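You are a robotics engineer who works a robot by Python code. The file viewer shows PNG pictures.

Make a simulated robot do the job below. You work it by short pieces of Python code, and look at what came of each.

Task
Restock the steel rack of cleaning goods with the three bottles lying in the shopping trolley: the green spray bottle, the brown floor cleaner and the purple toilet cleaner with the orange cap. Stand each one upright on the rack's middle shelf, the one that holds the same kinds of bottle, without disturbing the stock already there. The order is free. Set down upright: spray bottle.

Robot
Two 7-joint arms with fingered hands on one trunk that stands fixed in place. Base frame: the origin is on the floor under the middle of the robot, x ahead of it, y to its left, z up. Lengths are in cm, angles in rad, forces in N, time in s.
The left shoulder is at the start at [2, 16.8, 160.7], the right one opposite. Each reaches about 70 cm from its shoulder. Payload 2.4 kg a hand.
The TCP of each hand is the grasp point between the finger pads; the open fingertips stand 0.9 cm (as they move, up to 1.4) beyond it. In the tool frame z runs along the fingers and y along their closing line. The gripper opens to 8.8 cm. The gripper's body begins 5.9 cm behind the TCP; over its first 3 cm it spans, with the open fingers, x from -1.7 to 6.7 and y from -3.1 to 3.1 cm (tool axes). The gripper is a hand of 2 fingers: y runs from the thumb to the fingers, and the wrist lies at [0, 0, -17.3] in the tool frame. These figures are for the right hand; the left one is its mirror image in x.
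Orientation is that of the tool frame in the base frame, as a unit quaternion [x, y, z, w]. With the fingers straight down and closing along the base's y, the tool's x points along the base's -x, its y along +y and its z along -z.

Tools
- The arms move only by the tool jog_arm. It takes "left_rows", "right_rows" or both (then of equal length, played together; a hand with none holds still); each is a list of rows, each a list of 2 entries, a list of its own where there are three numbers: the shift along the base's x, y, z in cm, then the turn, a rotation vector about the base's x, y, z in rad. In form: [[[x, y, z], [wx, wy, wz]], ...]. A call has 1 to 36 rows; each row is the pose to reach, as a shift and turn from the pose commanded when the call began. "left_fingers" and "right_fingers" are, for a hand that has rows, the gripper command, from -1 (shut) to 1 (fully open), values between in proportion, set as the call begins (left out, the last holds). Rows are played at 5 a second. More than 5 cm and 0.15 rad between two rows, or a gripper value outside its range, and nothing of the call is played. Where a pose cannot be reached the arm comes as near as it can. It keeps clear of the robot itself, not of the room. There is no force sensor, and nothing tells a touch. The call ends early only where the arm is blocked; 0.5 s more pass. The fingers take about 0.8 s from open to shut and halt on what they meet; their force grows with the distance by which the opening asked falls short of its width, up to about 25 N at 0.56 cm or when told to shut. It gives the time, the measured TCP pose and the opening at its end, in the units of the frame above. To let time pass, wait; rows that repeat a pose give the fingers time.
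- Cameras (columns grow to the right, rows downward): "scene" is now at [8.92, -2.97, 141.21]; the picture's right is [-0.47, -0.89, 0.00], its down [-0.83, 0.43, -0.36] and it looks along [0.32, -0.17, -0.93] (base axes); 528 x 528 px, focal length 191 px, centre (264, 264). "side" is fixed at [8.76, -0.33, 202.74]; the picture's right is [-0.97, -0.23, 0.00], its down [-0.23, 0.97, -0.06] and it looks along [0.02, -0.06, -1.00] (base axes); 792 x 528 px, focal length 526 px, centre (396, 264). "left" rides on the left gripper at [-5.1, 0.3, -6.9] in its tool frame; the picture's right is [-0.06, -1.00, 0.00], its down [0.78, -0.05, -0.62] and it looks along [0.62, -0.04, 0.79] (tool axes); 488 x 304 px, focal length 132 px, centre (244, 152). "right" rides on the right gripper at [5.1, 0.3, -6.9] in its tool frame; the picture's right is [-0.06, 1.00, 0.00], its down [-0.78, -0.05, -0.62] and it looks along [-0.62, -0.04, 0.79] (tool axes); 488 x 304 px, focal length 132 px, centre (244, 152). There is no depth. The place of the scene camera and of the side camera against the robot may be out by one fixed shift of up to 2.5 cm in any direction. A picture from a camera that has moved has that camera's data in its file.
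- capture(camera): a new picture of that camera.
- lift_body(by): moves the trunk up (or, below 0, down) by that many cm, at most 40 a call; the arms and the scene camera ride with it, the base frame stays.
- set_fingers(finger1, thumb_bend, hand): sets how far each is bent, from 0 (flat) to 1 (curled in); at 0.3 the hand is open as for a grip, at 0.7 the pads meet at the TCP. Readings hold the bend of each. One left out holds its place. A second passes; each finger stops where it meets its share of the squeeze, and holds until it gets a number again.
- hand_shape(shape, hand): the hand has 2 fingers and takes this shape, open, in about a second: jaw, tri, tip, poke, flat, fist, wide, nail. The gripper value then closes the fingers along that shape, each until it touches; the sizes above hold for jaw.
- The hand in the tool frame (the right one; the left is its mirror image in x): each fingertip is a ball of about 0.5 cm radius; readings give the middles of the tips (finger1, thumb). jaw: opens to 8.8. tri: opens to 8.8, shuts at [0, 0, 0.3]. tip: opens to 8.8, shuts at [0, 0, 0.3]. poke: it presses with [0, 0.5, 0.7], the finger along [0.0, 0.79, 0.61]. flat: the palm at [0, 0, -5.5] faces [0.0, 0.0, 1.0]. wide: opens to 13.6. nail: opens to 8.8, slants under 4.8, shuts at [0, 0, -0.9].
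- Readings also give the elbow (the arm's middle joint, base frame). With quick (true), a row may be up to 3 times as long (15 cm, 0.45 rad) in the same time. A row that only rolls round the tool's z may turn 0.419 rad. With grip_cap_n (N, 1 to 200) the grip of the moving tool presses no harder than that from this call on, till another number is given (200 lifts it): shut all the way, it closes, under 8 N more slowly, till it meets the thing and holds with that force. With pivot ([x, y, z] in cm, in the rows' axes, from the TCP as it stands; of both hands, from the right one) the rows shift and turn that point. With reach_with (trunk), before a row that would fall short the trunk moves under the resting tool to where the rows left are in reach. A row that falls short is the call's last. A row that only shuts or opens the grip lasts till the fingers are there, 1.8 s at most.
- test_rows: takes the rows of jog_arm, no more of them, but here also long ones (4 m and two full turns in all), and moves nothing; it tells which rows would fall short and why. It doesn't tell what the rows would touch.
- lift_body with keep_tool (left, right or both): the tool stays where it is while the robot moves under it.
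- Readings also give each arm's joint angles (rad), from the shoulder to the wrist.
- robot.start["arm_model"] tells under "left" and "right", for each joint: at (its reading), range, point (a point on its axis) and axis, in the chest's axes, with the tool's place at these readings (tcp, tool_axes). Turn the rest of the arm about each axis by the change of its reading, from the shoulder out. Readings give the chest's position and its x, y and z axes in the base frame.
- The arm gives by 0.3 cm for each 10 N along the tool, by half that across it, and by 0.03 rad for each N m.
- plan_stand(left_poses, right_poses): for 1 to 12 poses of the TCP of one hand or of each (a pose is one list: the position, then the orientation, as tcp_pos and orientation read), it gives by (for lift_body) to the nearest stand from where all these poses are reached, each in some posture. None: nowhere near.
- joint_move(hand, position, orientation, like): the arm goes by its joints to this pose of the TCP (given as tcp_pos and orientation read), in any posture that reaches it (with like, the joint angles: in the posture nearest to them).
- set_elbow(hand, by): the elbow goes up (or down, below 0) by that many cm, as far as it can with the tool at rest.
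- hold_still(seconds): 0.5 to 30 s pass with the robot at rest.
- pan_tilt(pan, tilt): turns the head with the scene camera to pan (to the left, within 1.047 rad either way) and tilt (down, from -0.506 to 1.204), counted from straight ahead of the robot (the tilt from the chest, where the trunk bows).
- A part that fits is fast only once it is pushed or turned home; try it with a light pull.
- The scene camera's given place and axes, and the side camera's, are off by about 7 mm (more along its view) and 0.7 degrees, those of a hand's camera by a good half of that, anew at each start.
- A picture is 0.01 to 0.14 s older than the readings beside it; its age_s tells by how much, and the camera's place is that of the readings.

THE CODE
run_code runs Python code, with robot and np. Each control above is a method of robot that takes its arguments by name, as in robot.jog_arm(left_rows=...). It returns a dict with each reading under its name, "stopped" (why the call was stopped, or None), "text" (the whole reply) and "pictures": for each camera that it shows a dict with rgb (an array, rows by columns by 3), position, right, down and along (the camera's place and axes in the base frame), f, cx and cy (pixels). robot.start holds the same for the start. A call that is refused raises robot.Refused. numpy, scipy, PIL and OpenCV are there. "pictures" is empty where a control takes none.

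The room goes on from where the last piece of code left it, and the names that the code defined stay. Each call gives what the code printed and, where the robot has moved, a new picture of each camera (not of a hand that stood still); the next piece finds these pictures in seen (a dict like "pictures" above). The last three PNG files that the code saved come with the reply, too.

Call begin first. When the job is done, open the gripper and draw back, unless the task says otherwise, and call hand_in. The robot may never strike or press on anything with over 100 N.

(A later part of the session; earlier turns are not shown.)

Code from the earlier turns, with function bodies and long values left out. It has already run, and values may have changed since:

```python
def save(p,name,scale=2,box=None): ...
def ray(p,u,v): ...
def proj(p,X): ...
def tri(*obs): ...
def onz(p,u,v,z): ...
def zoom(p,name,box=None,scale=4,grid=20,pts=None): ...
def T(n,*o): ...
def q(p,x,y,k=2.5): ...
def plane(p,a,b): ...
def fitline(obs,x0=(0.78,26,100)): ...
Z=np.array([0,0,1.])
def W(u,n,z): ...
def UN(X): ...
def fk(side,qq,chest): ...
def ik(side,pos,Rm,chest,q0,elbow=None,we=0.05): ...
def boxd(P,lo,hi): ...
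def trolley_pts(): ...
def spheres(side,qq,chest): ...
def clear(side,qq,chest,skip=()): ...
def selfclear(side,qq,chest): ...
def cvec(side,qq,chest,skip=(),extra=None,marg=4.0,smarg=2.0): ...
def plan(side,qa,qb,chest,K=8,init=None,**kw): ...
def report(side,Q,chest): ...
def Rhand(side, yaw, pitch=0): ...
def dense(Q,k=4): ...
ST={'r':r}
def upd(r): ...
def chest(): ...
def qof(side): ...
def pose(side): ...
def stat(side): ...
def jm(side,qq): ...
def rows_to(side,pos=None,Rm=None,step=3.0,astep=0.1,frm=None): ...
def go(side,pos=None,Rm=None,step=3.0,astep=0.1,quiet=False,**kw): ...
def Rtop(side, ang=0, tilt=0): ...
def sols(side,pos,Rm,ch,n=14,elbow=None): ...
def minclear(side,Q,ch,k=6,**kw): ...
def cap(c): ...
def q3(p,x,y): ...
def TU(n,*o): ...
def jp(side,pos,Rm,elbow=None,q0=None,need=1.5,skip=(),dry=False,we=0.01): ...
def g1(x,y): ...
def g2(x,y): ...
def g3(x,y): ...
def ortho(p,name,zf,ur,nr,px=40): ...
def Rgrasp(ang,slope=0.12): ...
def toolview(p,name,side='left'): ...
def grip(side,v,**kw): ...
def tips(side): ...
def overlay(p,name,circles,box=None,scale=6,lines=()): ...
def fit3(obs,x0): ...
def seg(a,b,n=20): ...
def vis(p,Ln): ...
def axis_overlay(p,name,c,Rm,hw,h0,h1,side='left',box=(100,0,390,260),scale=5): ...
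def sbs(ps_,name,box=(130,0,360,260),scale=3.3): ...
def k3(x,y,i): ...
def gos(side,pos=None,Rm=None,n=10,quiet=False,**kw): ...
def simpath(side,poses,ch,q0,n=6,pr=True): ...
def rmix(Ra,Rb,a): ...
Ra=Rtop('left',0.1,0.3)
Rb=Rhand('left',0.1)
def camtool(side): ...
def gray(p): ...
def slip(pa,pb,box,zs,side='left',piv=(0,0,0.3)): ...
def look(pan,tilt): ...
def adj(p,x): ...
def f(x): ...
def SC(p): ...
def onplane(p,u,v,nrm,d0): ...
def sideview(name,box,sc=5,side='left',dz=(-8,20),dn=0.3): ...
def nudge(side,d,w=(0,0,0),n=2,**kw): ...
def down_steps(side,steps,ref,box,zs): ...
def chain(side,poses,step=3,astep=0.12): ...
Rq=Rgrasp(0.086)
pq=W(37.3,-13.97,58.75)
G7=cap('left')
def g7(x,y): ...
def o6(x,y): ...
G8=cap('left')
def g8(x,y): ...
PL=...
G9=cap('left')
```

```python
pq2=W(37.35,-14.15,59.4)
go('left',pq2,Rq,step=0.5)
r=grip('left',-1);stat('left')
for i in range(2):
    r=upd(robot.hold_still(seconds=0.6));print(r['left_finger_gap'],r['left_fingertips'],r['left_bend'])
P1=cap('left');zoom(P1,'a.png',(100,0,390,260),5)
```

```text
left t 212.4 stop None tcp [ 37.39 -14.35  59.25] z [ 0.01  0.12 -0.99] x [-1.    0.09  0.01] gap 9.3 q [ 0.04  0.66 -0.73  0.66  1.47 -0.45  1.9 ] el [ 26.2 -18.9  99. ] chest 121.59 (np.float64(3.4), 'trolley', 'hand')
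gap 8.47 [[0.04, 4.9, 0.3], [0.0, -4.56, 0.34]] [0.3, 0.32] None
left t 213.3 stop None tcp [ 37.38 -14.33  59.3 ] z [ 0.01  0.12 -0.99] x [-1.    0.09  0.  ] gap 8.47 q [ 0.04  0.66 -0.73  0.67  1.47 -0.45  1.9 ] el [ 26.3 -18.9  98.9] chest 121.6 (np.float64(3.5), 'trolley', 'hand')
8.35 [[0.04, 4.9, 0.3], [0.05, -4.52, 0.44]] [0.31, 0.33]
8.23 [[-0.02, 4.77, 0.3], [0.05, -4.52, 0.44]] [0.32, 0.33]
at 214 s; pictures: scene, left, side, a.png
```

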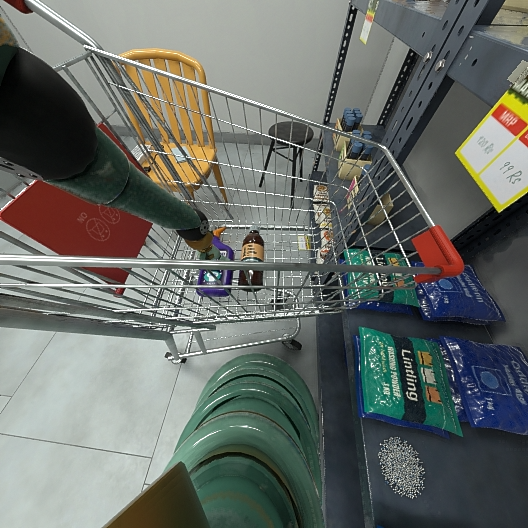

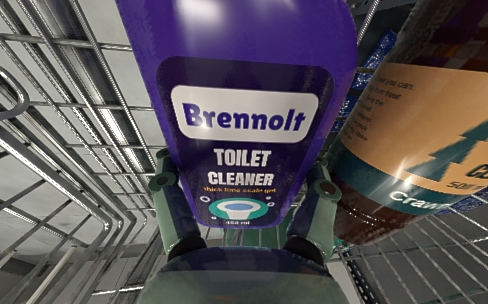

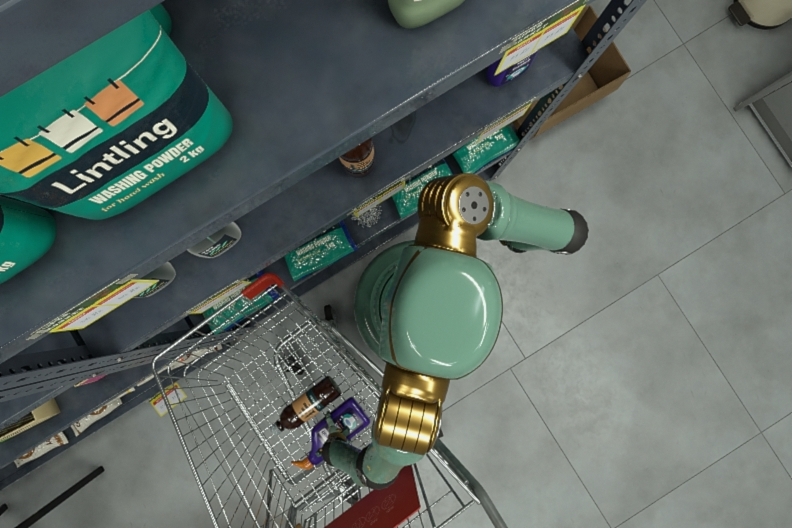

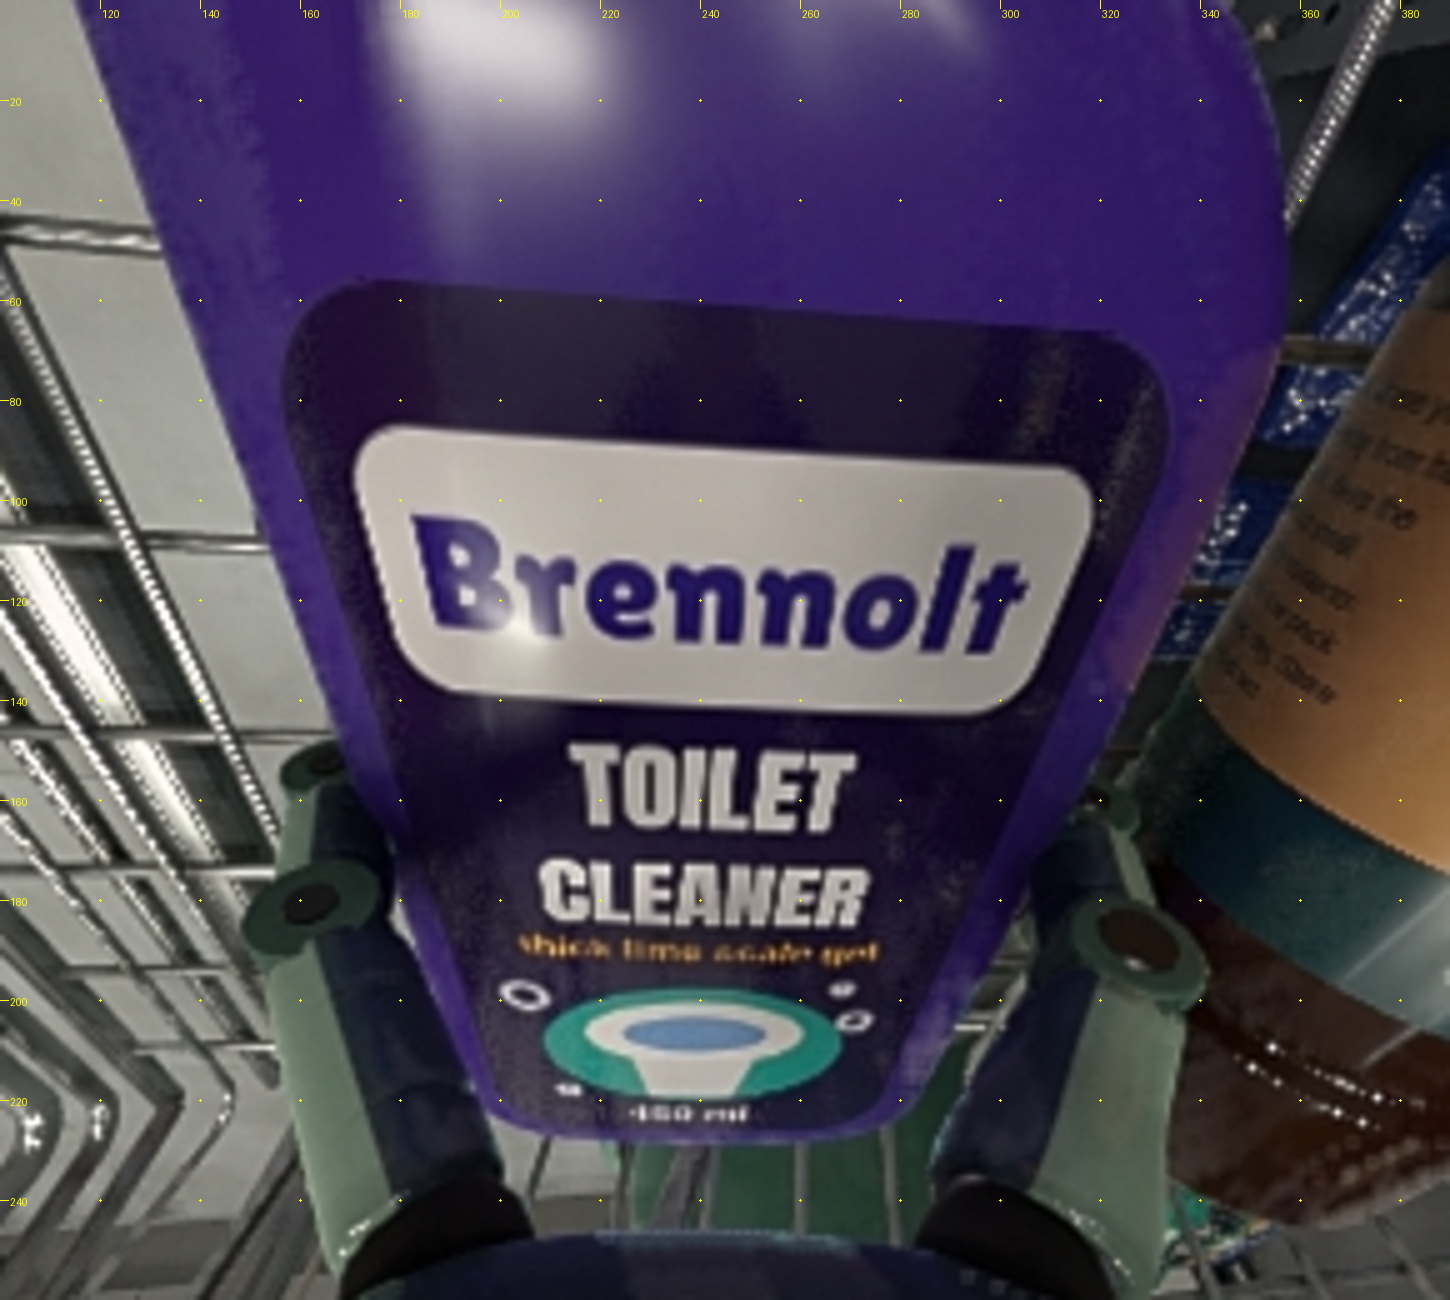

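```python
PB=(172,88,318,226)
gos('left',pose('left')[0]+Z*2.0,Rq,n=6)
r=upd(robot.hold_still(seconds=0.8));print(r['left_finger_gap'],r['left_fingertips'],r['left_bend'])
P2=cap('left');slip(P1,P2,PB,-2.1);sbs([P1,P2],'a.png')
```

```text
left t 216.0 stop None tcp [ 37.48 -14.45  61.35] z [-0.    0.12 -0.99] x [-1.    0.08  0.01] gap 8.05 q [-0.02  0.78 -0.78  0.9   1.33 -0.46  2.16] el [ 26.8 -22.1 100.7] chest 121.56 (np.float64(4.2), 'trolley', 'hand')
8.05 [[-0.02, 4.77, 0.3], [-0.02, -4.48, 0.42]] [0.31, 0.35]
rot deg (tool x,y,z) [0.24 7.06 0.09] shift [0.11 0.05 0.07] n 80 res 0.11
at 217 s; pictures: scene, left, side, a.png
```

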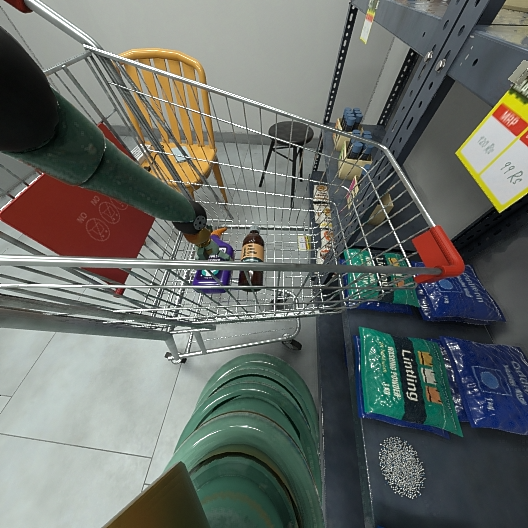

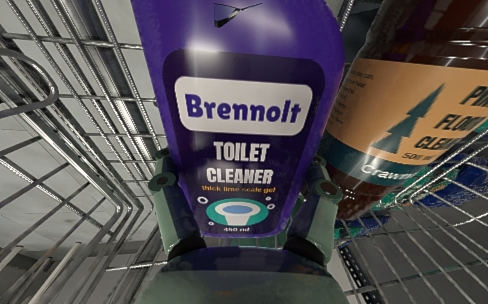

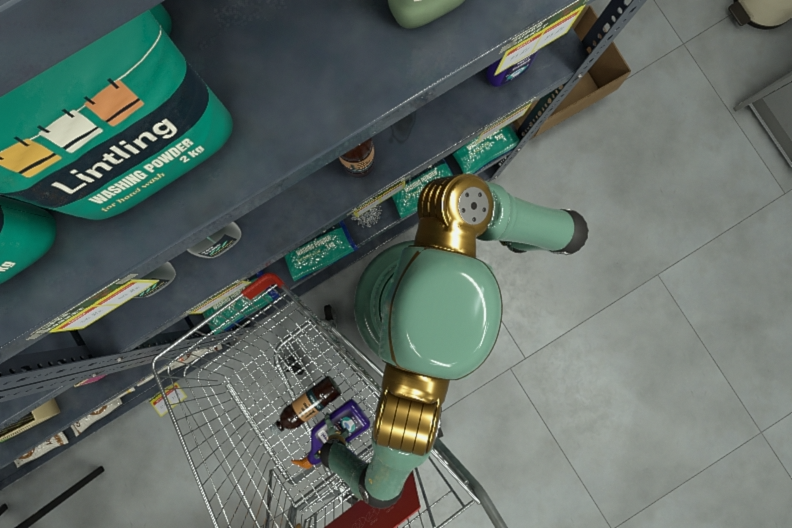

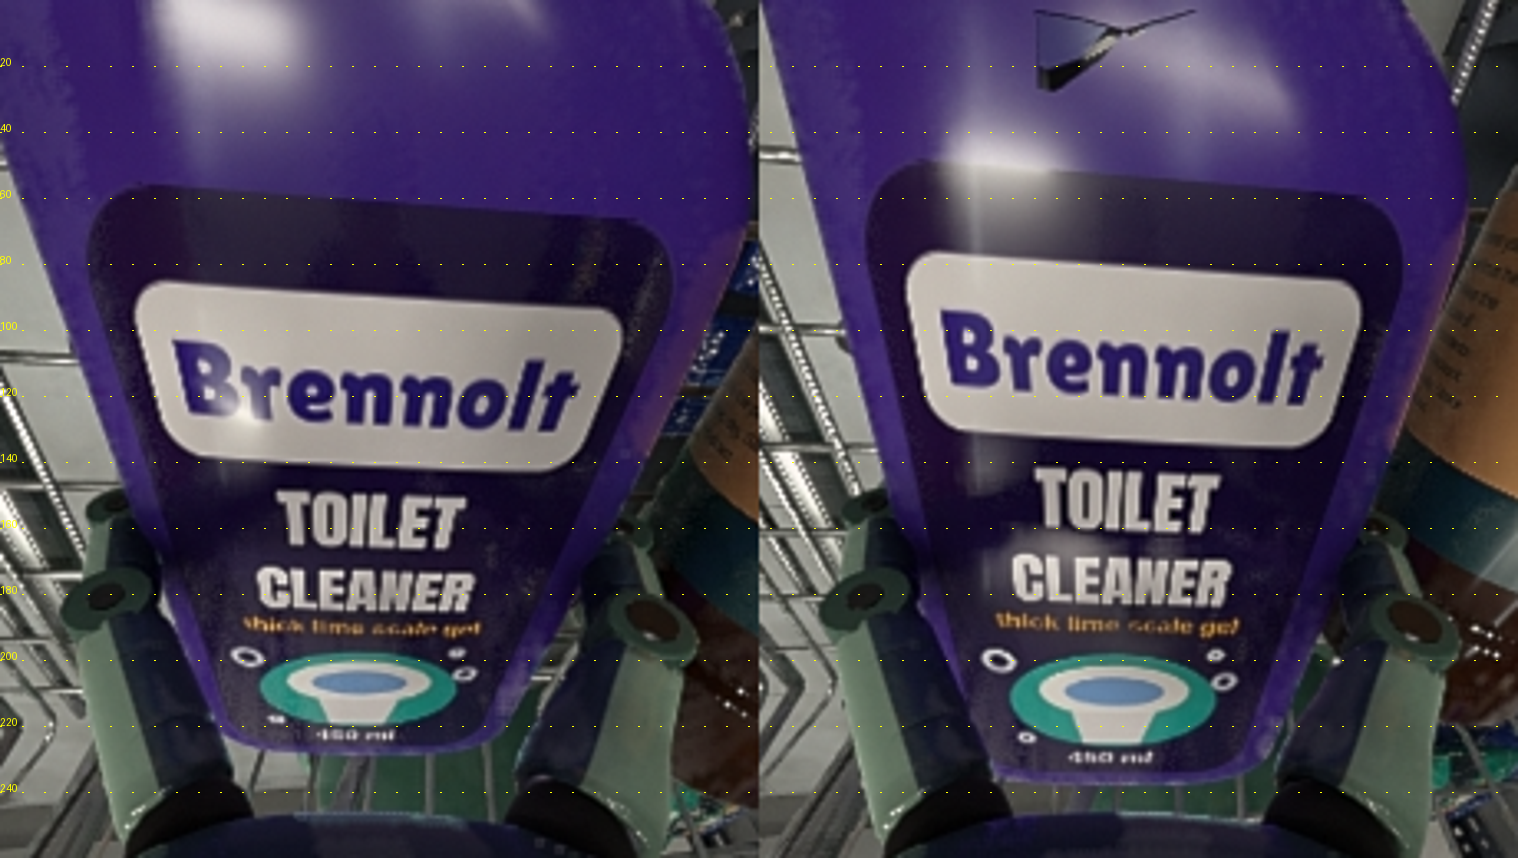

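```python
gos('left',W(37.4,-14.4,59.3),Rq,n=6)
grip('left',0.40)
pq3=W(38.5,-14.6,59.25)
go('left',pq3,Rq,step=0.6)
r=grip('left',-1);stat('left')
for i in range(2):
    r=upd(robot.hold_still(seconds=0.6));print(r['left_finger_gap'],r['left_fingertips'],r['left_bend'])
P1=cap('left')
gos('left',pose('left')[0]+Z*2.0,Rq,n=6)
r=upd(robot.hold_still(seconds=0.8));print(r['left_finger_gap'],r['left_fingertips'],r['left_bend'])
PB=(172,110,318,228)
P2=cap('left');slip(P1,P2,PB,-2.1);sbs([P1,P2],'a.png')
```

```text
left t 218.4 stop None tcp [ 37.31 -14.18  59.3 ] z [ 0.    0.12 -0.99] x [-1.    0.08  0.01] gap 8.04 q [ 0.04  0.66 -0.73  0.67  1.45 -0.46  1.91] el [ 25.8 -19.1  99. ] chest 121.68 (np.float64(3.7), 'trolley', 'hand')
gap 9.6 [[-0.03, 5.34, 0.07], [0.04, -5.33, 0.09]] [0.24, 0.26] None
left t 221.0 stop None tcp [ 38.55 -14.57  59.26] z [ 0.    0.11 -0.99] x [-1.    0.09  0.01] gap 9.43 q [ 0.1   0.61 -0.67  0.51  1.54 -0.5   1.72] el [ 26.7 -17.3  98.3] chest 121.67 (np.float64(3.4), 'trolley', 'hand')
gap 8.24 [[-0.06, 4.81, 0.33], [0.02, -4.59, 0.33]] [0.32, 0.33] None
left t 222.0 stop None tcp [ 38.58 -14.44  59.25] z [ 0.    0.12 -0.99] x [-1.    0.09  0.01] gap 8.24 q [ 0.1   0.61 -0.68  0.52  1.54 -0.5   1.74] el [ 26.6 -17.   98.5] chest 121.68 (np.float64(3.5), 'trolley', 'hand')
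8.15 [[-0.06, 4.81, 0.33], [0.02, -4.59, 0.33]] [0.32, 0.34]
8.15 [[-0.06, 4.81, 0.33], [0.02, -4.59, 0.33]] [0.32, 0.34]
left t 224.8 stop None tcp [ 38.57 -14.69  61.4 ] z [-0.    0.12 -0.99] x [-1.    0.08  0.01] gap 8.13 q [ 0.01  0.76 -0.74  0.82  1.4  -0.48  2.04] el [ 27.  -20.9 100.7] chest 121.57 (np.float64(4.0), 'trolley', 'hand')
8.13 [[-0.06, 4.81, 0.33], [0.02, -4.54, 0.27]] [0.32, 0.34]
rot deg (tool x,y,z) [ 0.19 -0.73  0.02] shift [-0.01  0.02  0.07] n 80 res 0.05
at 226 s; pictures: scene, left, side, a.png
```

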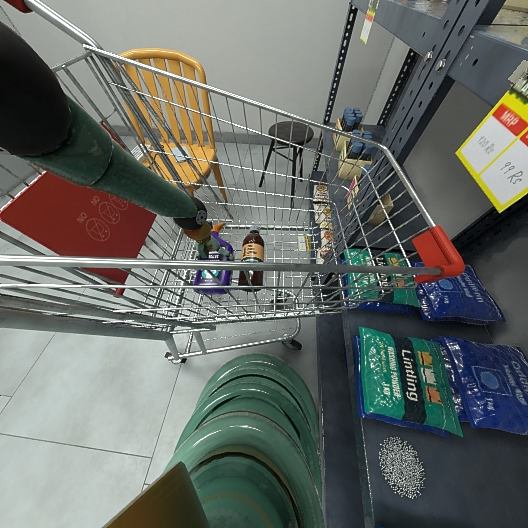

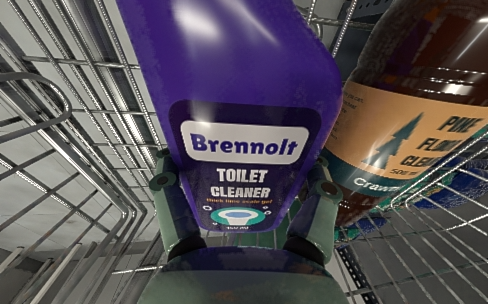

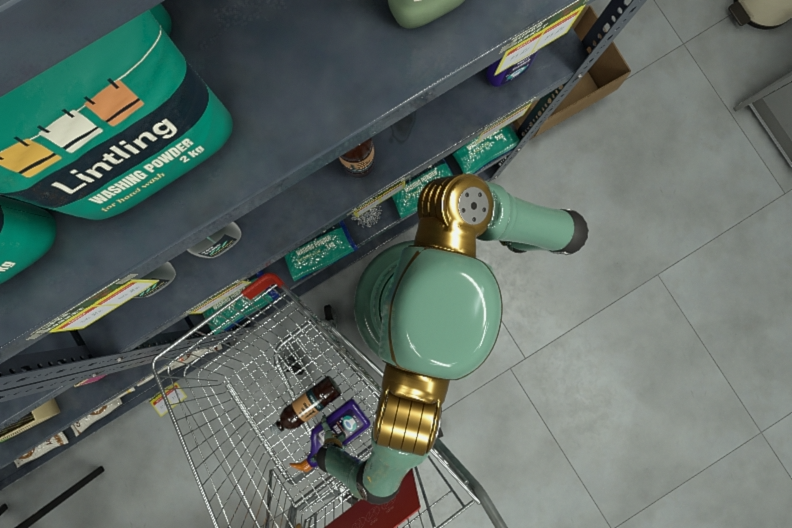

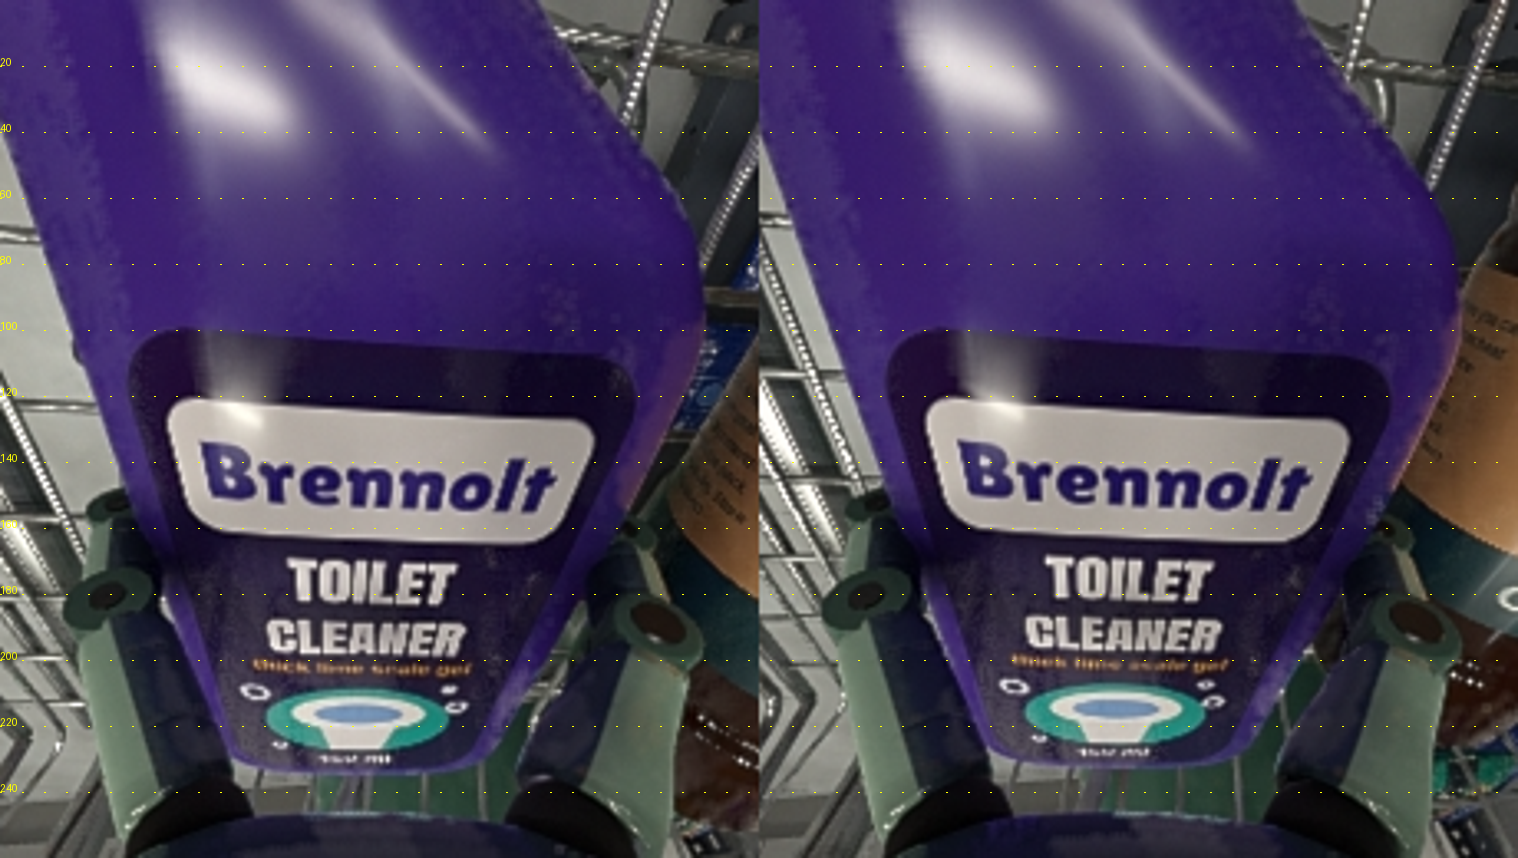

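```python
gos('left',W(39,-14.5,69),Rq,n=10)
slip(P1,cap('left'),PB,-2.1)
r=upd(robot.lift_body(by=14));stat('left')
x=slip(P1,cap('left'),PB,-2.1)
if abs(np.degrees(x[1]))<12:
    gos('left',W(42,-2,99),Ra,n=18)
    x=slip(P1,cap('left'),PB,-2.1)
if abs(np.degrees(x[1]))<12:
    gos('left',W(43,5,103),rmix(Ra,Rb,0.5),n=18)
    P3=cap('left');x=slip(P1,P3,PB,-2.1);sbs([P1,P3],'a.png')
```

```text
left t 228.0 stop None tcp [ 39.03 -14.34  68.86] z [-0.    0.12 -0.99] x [-1.    0.09  0.01] gap 8.15 q [-0.17  1.08 -0.71  1.37  1.15 -0.54  2.56] el [ 29.6 -26.5 106.9] chest 121.57 (np.float64(7.3), 'trolley', 'hand')
rot deg (tool x,y,z) [ 0.24 -1.05 -0.06] shift [-0.02  0.02  0.08] n 80 res 0.05
left t 230.3 stop None tcp [ 38.93 -14.4   82.84] z [ 0.    0.12 -0.99] x [-1.    0.09  0.01] gap 8.15 q [-0.35  0.86 -0.26  1.33  1.02 -0.77  2.35] el [ 24.8 -27.4 117.5] chest 135.68 (np.float64(12.0), 'trolley', 'hand')
rot deg (tool x,y,z) [ 0.17 -1.28 -0.06] shift [-0.03  0.02  0.09] n 80 res 0.07
left t 234.2 stop None tcp [42.15 -2.09 98.95] z [ 0.29 -0.03 -0.96] x [-0.95  0.09 -0.29] gap 8.14 q [-0.18  0.62 -0.01  2.04  0.34 -1.63  2.69] el [ 23.5 -22.5 113.3] chest 135.52 (np.float64(17.7), 'trolley', 'upper')
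rot deg (tool x,y,z) [ 0.44 -6.48 -0.17] shift [-0.07  0.    0.11] n 80 res 0.14
left t 238.3 stop None tcp [ 42.99   5.01 103.01] z [ 0.52  0.63 -0.57] x [-0.59 -0.21 -0.78] gap 8.12 q [-0.45  0.72  0.    2.1   0.28 -0.61  2.34] el [ 21.6 -27.6 116.1] chest 135.55 (np.float64(15.6), 'tagsM', 'hand')
rot deg (tool x,y,z) [ 0.65 -6.61  0.01] shift [-0.04  0.    0.14] n 80 res 0.17
at 238 s; pictures: scene, right, left, side, a.png
```

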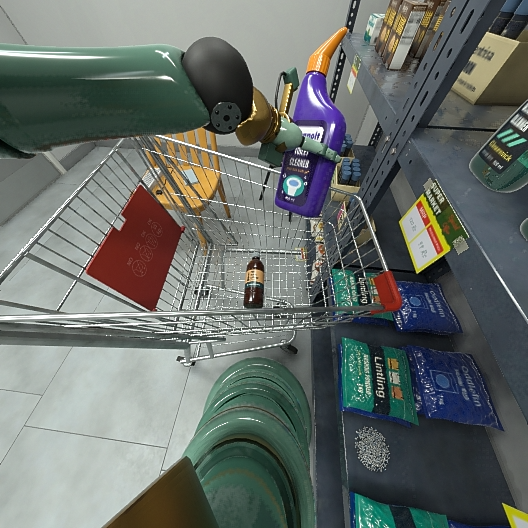

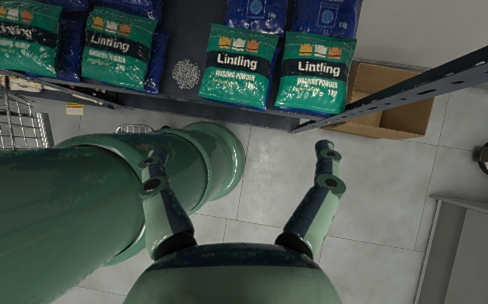

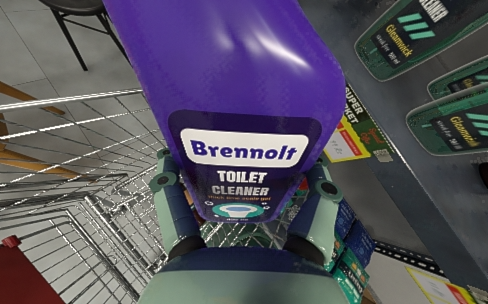

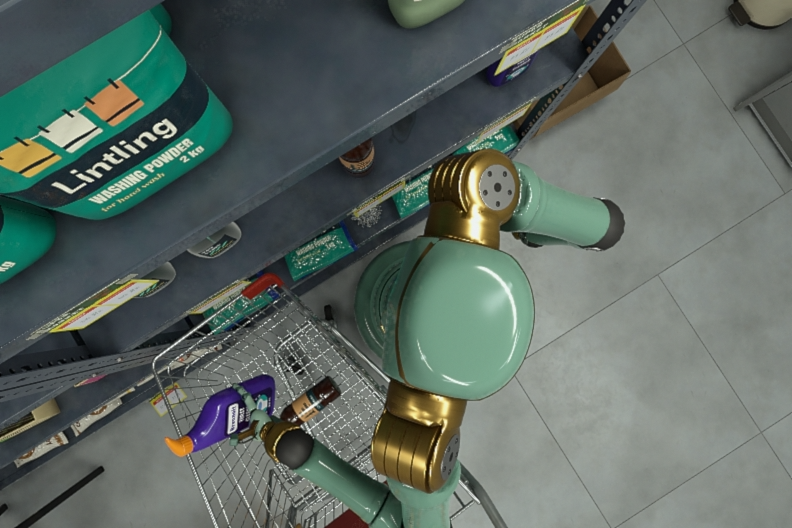

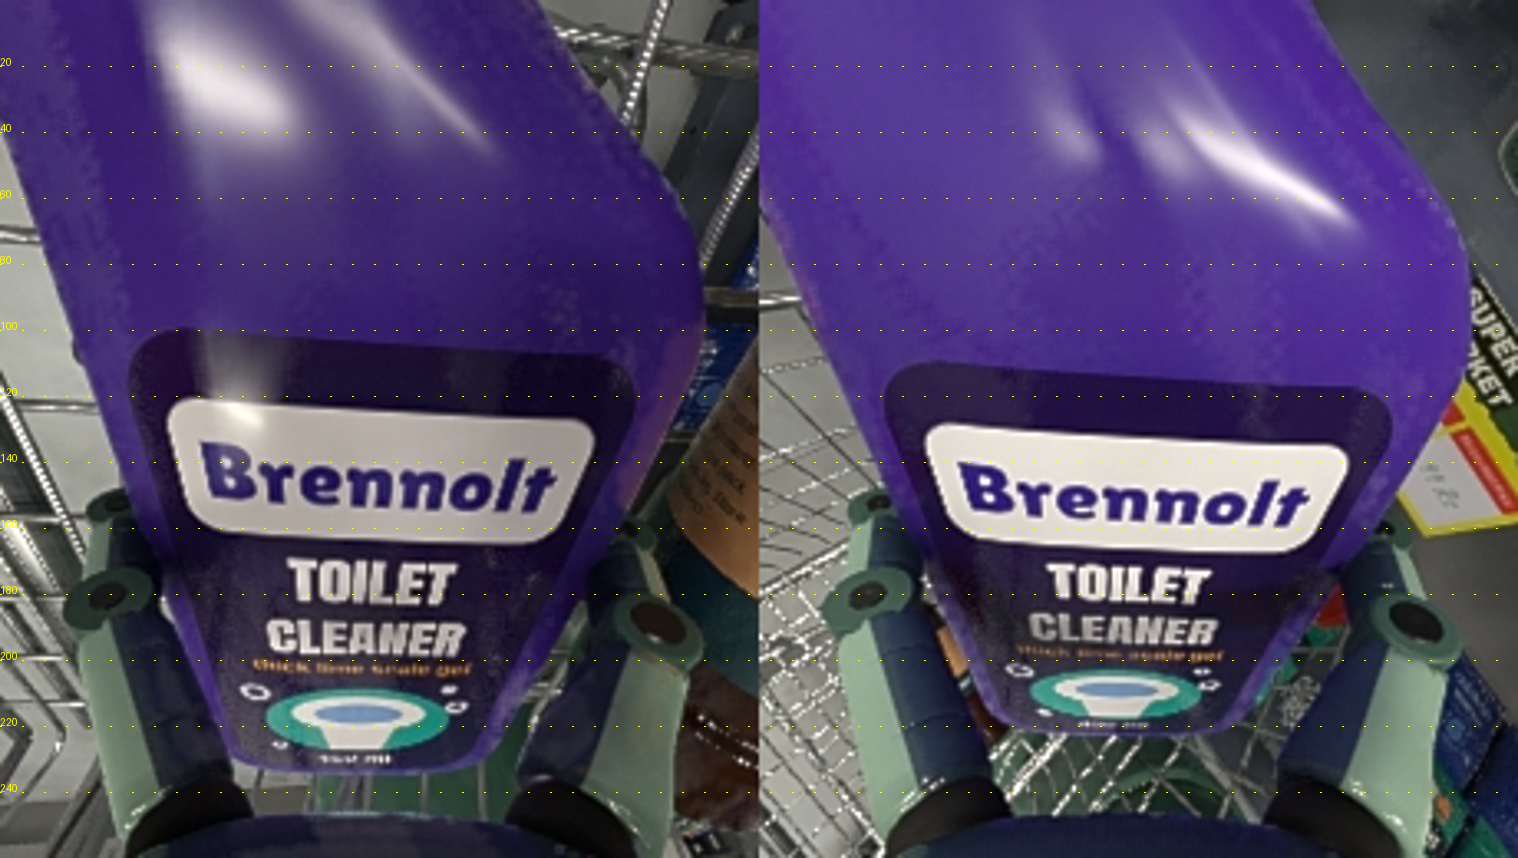

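```python
Rb2=Rhand('left',0.1,0.11)
gos('left',W(43.5,8,106),rmix(Ra,Rb2,0.78),n=14)
x=slip(P1,cap('left'),PB,-2.1)
gos('left',W(43,12,110),Rb2,n=14)
P4=cap('left');x=slip(P1,P4,PB,-2.1)
look(0.45,0.3)
c6=sideview('a.png',(170,170,330,400),sc=6,dz=(-9.5,14))
```

```text
left t 241.4 stop None tcp [ 43.52   8.09 105.96] z [ 0.34  0.88 -0.33] x [-0.28 -0.24 -0.93] gap 8.12 q [-0.36  1.02 -0.19  1.94  0.4  -0.04  2.18] el [ 27.7 -28.3 121. ] chest 135.55 (np.float64(15.6), 'tagsM', 'hand')
rot deg (tool x,y,z) [ 0.37 -5.48  0.02] shift [-0.01  0.01  0.16] n 80 res 0.11
left t 245.0 stop None tcp [ 42.79  11.98 110.  ] z [ 0.1   0.99 -0.11] x [-0.01 -0.11 -0.99] gap 8.1 q [-0.02  1.14 -0.53  1.81  0.29  0.34  2.2 ] el [ 31.9 -26.  122.9] chest 135.55 (np.float64(15.4), 'mid', 'hand')
rot deg (tool x,y,z) [ 0.79 -3.11  0.05] shift [ 0.05 -0.01  0.18] n 80 res 0.08
at 246 s; pictures: scene, left, side, a.png
```

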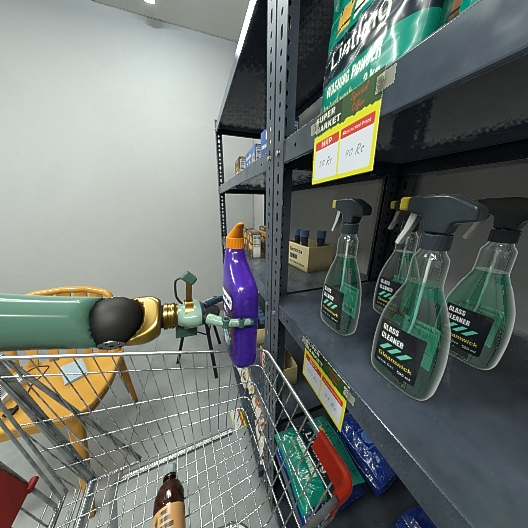

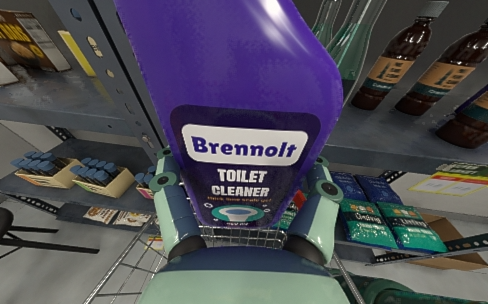

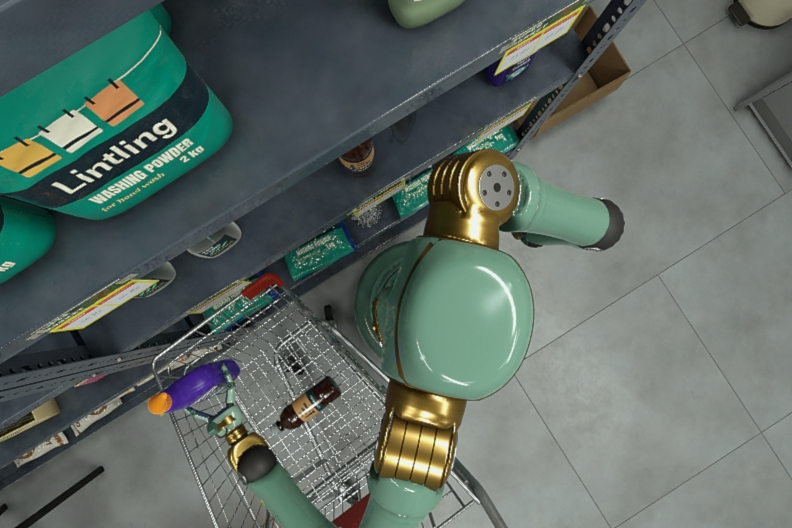

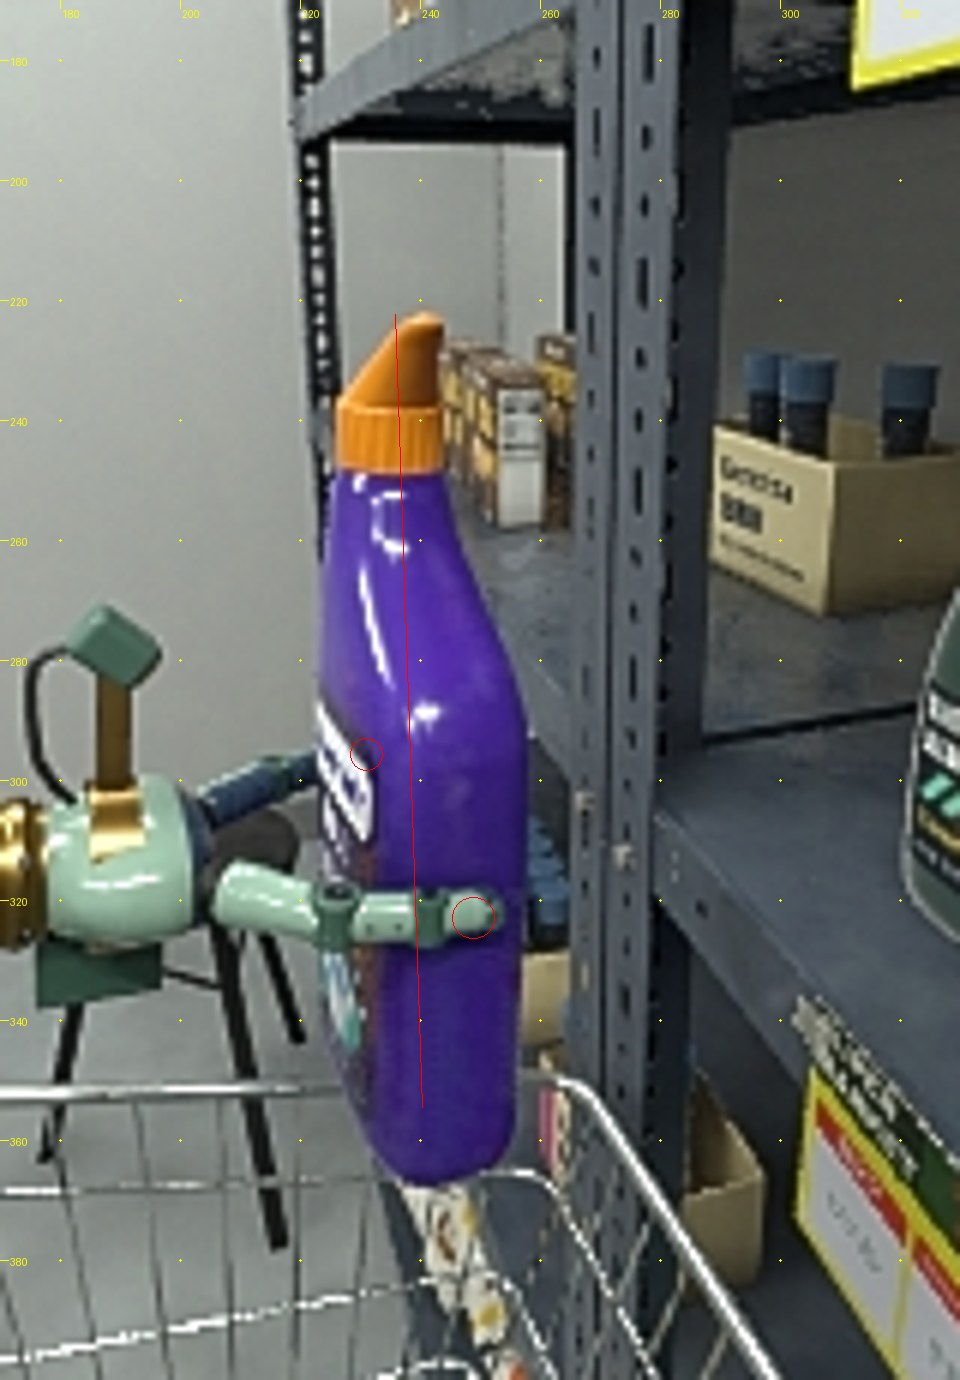

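```python
t,Rm=pose('left');yv=Rm[:,1]
def rel(c,u,v,yoff):
    X=onplane(c,u,v,yv,t@yv+yoff);h=np.cross(yv,Z);h*=np.sign(h@Rm[:,2]);return np.array([(X-t)@h,(X-t)@Z])
for nm,u,v,yo in(('cap',234.8,243,2.7),('tip',241,222.5,0.3),('far edge hi',257.7,295,-3.2),('far edge lo',255.5,355,-3.2),('label edge hi',232,303,-3.0),('label edge lo',232,355,-3.0),('base',242,367.3,-3.6)):
    print(nm,rel(c6,u,v,yo))
```

```text
cap [ 0.81 10.42]
tip [ 1.18 13.9 ]
far edge hi [2.35 3.38]
far edge lo [ 1.92 -7.58]
label edge hi [-1.62  2.81]
label edge lo [-2.   -6.25]
base [-0.62 -8.72]
at 246 s; pictures: none, as the robot has not moved
```

```python
look(-0.6,1.05)
pt=0.065
gos('left',W(30,17,112),Rhand('left',0,pt),n=16);slip(P4,cap('left'),PB,-2.1)
gos('left',W(14.5,22,112),Rhand('left',-0.35,pt),n=18);slip(P4,cap('left'),PB,-2.1)
gos('left',W(13,33.8,112),Rhand('left',0.0,pt),n=16)
P5=cap('left');x=slip(P4,P5,PB,-2.1)
look(-0.6,0.6)
c7=sideview('a.png',(130,130,400,400),sc=4.5,dz=(-9,14))
```

```text
left t 251.8 stop None tcp [ 30.01  17.06 112.18] z [-0.    1.   -0.07] x [ 0.   -0.07 -1.  ] gap 8.11 q [-0.12  0.92 -0.53  2.16  0.24  0.03  1.99] el [ 28.1 -24.5 117.9] chest 135.55 (np.float64(13.7), 'mid', 'hand')
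rot deg (tool x,y,z) [-0.1   1.46  0.02] shift [ 0.03 -0.    0.01] n 80 res 0.06
left t 256.4 stop None tcp [ 14.66  21.96 111.89] z [-0.34  0.94 -0.06] x [ 0.02 -0.06 -1.  ] gap 8.11 q [ 0.19  0.73 -1.06  2.2   0.21 -0.11  1.86] el [ 28.7 -18.3 114.5] chest 135.59 (np.float64(8.8), 'sprayF', 'hand')
rot deg (tool x,y,z) [0.03 3.14 0.02] shift [ 0.09 -0.    0.03] n 80 res 0.12
left t 260.5 stop None tcp [ 12.82  33.84 111.99] z [-0.01  1.   -0.07] x [-0.   -0.07 -1.  ] gap 8.13 q [ 0.06  0.08 -0.88  1.89 -0.22 -0.38  1.87] el [ 15.7  -7.8 108.6] chest 135.51 (np.float64(4.6), 'brownF', 'hand')
rot deg (tool x,y,z) [0.32 4.18 0.06] shift [ 0.12 -0.02  0.03] n 80 res 0.11
at 262 s; pictures: scene, left, side, a.png
```

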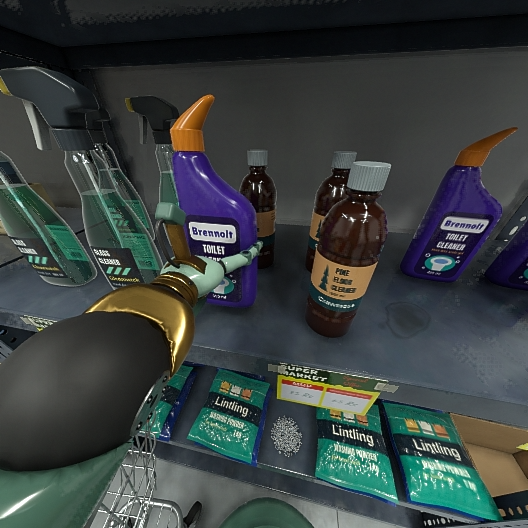

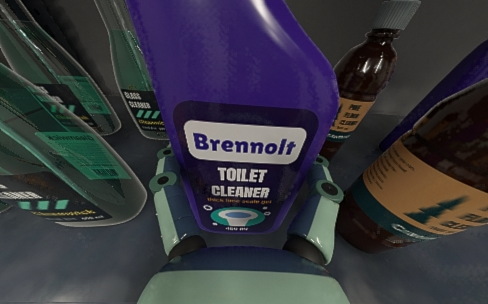

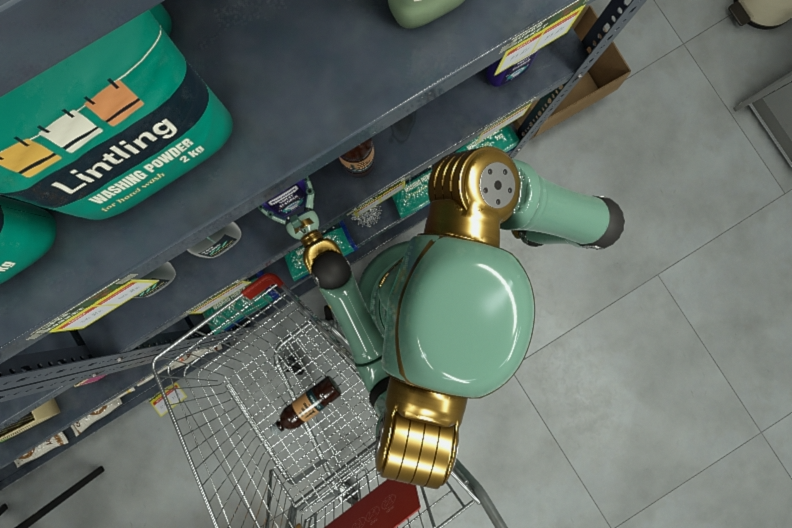

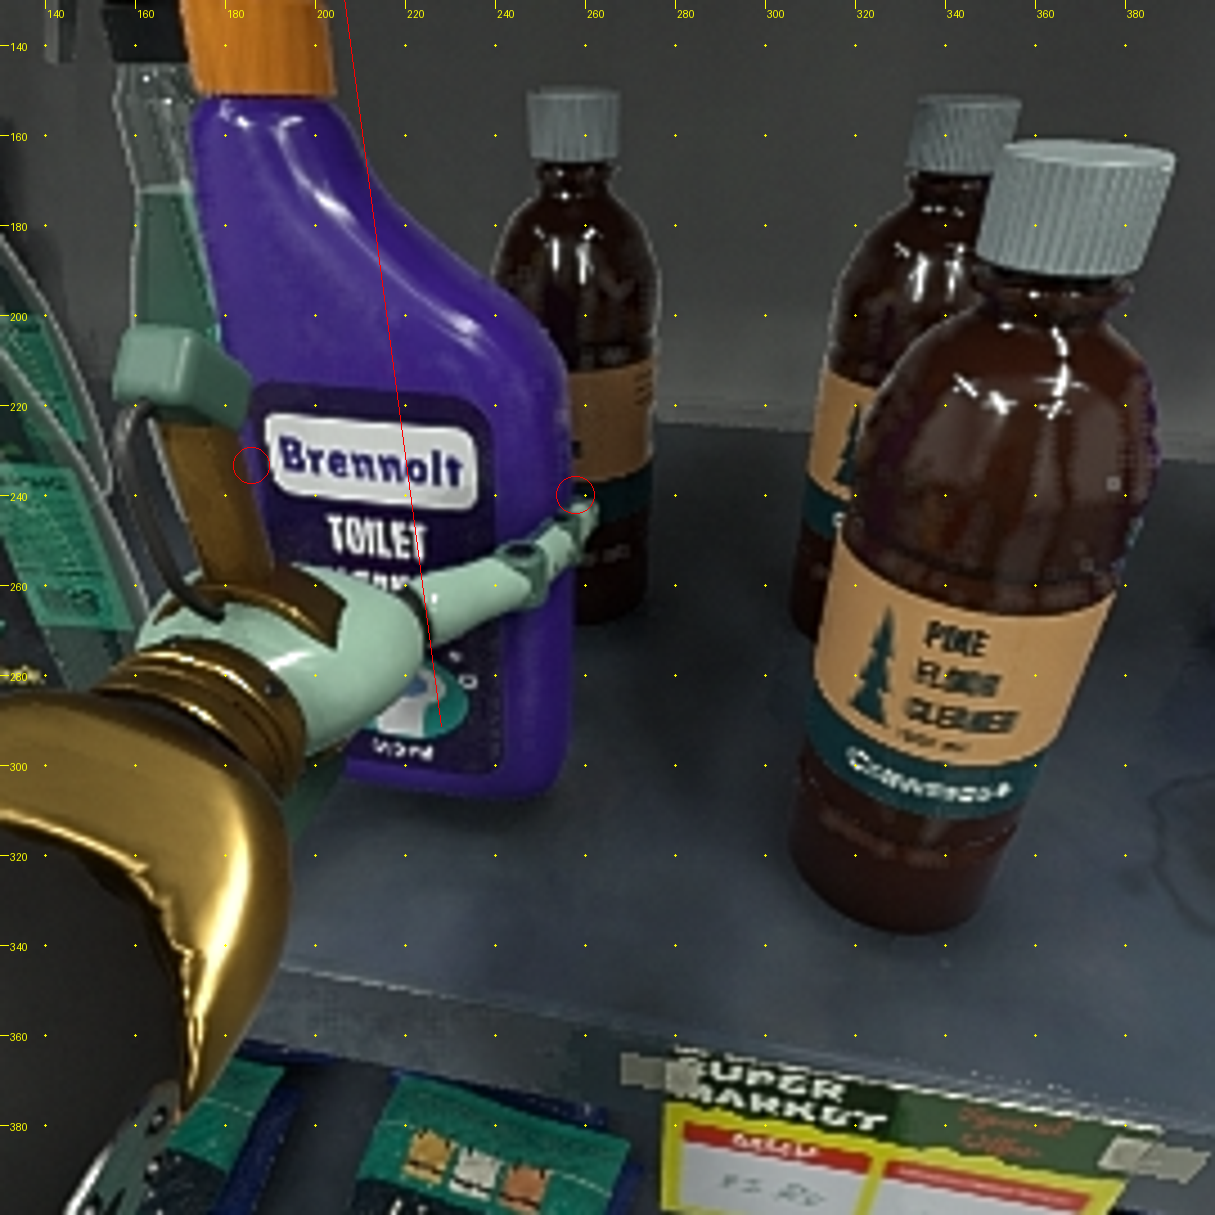

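```python
gos('left',W(13,33.8,111.2),Rhand('left',0.0,-0.015),n=8)
P6=cap('left');x=slip(P4,P6,PB,-2.1)
print('tilt now',2.3+np.degrees(x[1])-np.degrees(0.11+pose('left')[1][2,2]))
def touch_down(side,box,zs,steps):
    zc=pose(side)[0][2];ref=cap(side)
    for dz in steps:
        r=nudge(side,(0,0,-dz));zc-=dz;t,Rm=pose(side)
        print('cmd %.2f z %.2f pitch %.3f gap %.2f'%(zc,t[2],Rm[2,2],r[side+'_finger_gap']),r['stopped'],end=' | ')
        x=slip(ref,cap(side),box,zs,side)
        if t[2]-zc>0.3 or r['stopped']: print('touch');return t[2]-zc
    return None
lag=touch_down('left',PB,-2.1,[0.5,0.4]+[0.25]*7)
x=slip(P4,cap('left'),PB,-2.1)
print('tilt now',2.3+np.degrees(x[1])-np.degrees(0.11+pose('left')[1][2,2]))
c7=sideview('a.png',(130,130,400,400),sc=4.5,dz=(-9,14))
```

```text
left t 263.5 stop None tcp [ 12.87  33.66 111.14] z [0.   1.   0.02] x [ 0.01  0.02 -1.  ] gap 8.13 q [ 0.    0.05 -0.83  1.82 -0.27 -0.19  1.85] el [ 14.3  -9.  108.5] chest 135.51 (np.float64(4.5), 'brownF', 'hand')
rot deg (tool x,y,z) [0.38 5.18 0.04] shift [ 0.14 -0.03  0.02] n 80 res 0.13
tilt now 0.0881651945780888
cmd 110.64 z 110.49 pitch 0.016 gap 8.13 None | rot deg (tool x,y,z) [-0.   -0.17 -0.  ] shift [0. 0. 0.] n 80 res 0.02
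cmd 110.24 z 110.10 pitch 0.019 gap 8.13 None | rot deg (tool x,y,z) [-0.    0.04  0.01] shift [ 0. -0.  0.] n 80 res 0.01
cmd 109.99 z 109.99 pitch 0.020 gap 8.13 None | rot deg (tool x,y,z) [-0.05 -0.3  -0.11] shift [-0.02  0.    0.  ] n 80 res 0.03
cmd 109.74 z 109.98 pitch 0.024 gap 8.13 None | rot deg (tool x,y,z) [-0.06  0.18 -0.34] shift [-0.07  0.01  0.01] n 80 res 0.05
cmd 109.49 z 109.93 pitch 0.027 gap 8.13 None | rot deg (tool x,y,z) [-0.09  0.31 -0.4 ] shift [-0.09  0.02  0.01] n 80 res 0.06
touch
rot deg (tool x,y,z) [-0.08  5.44 -0.24] shift [0.04 0.01 0.03] n 79 res 0.22
tilt now -0.12603761944798908
at 267 s; pictures: scene, left, side, a.png
```

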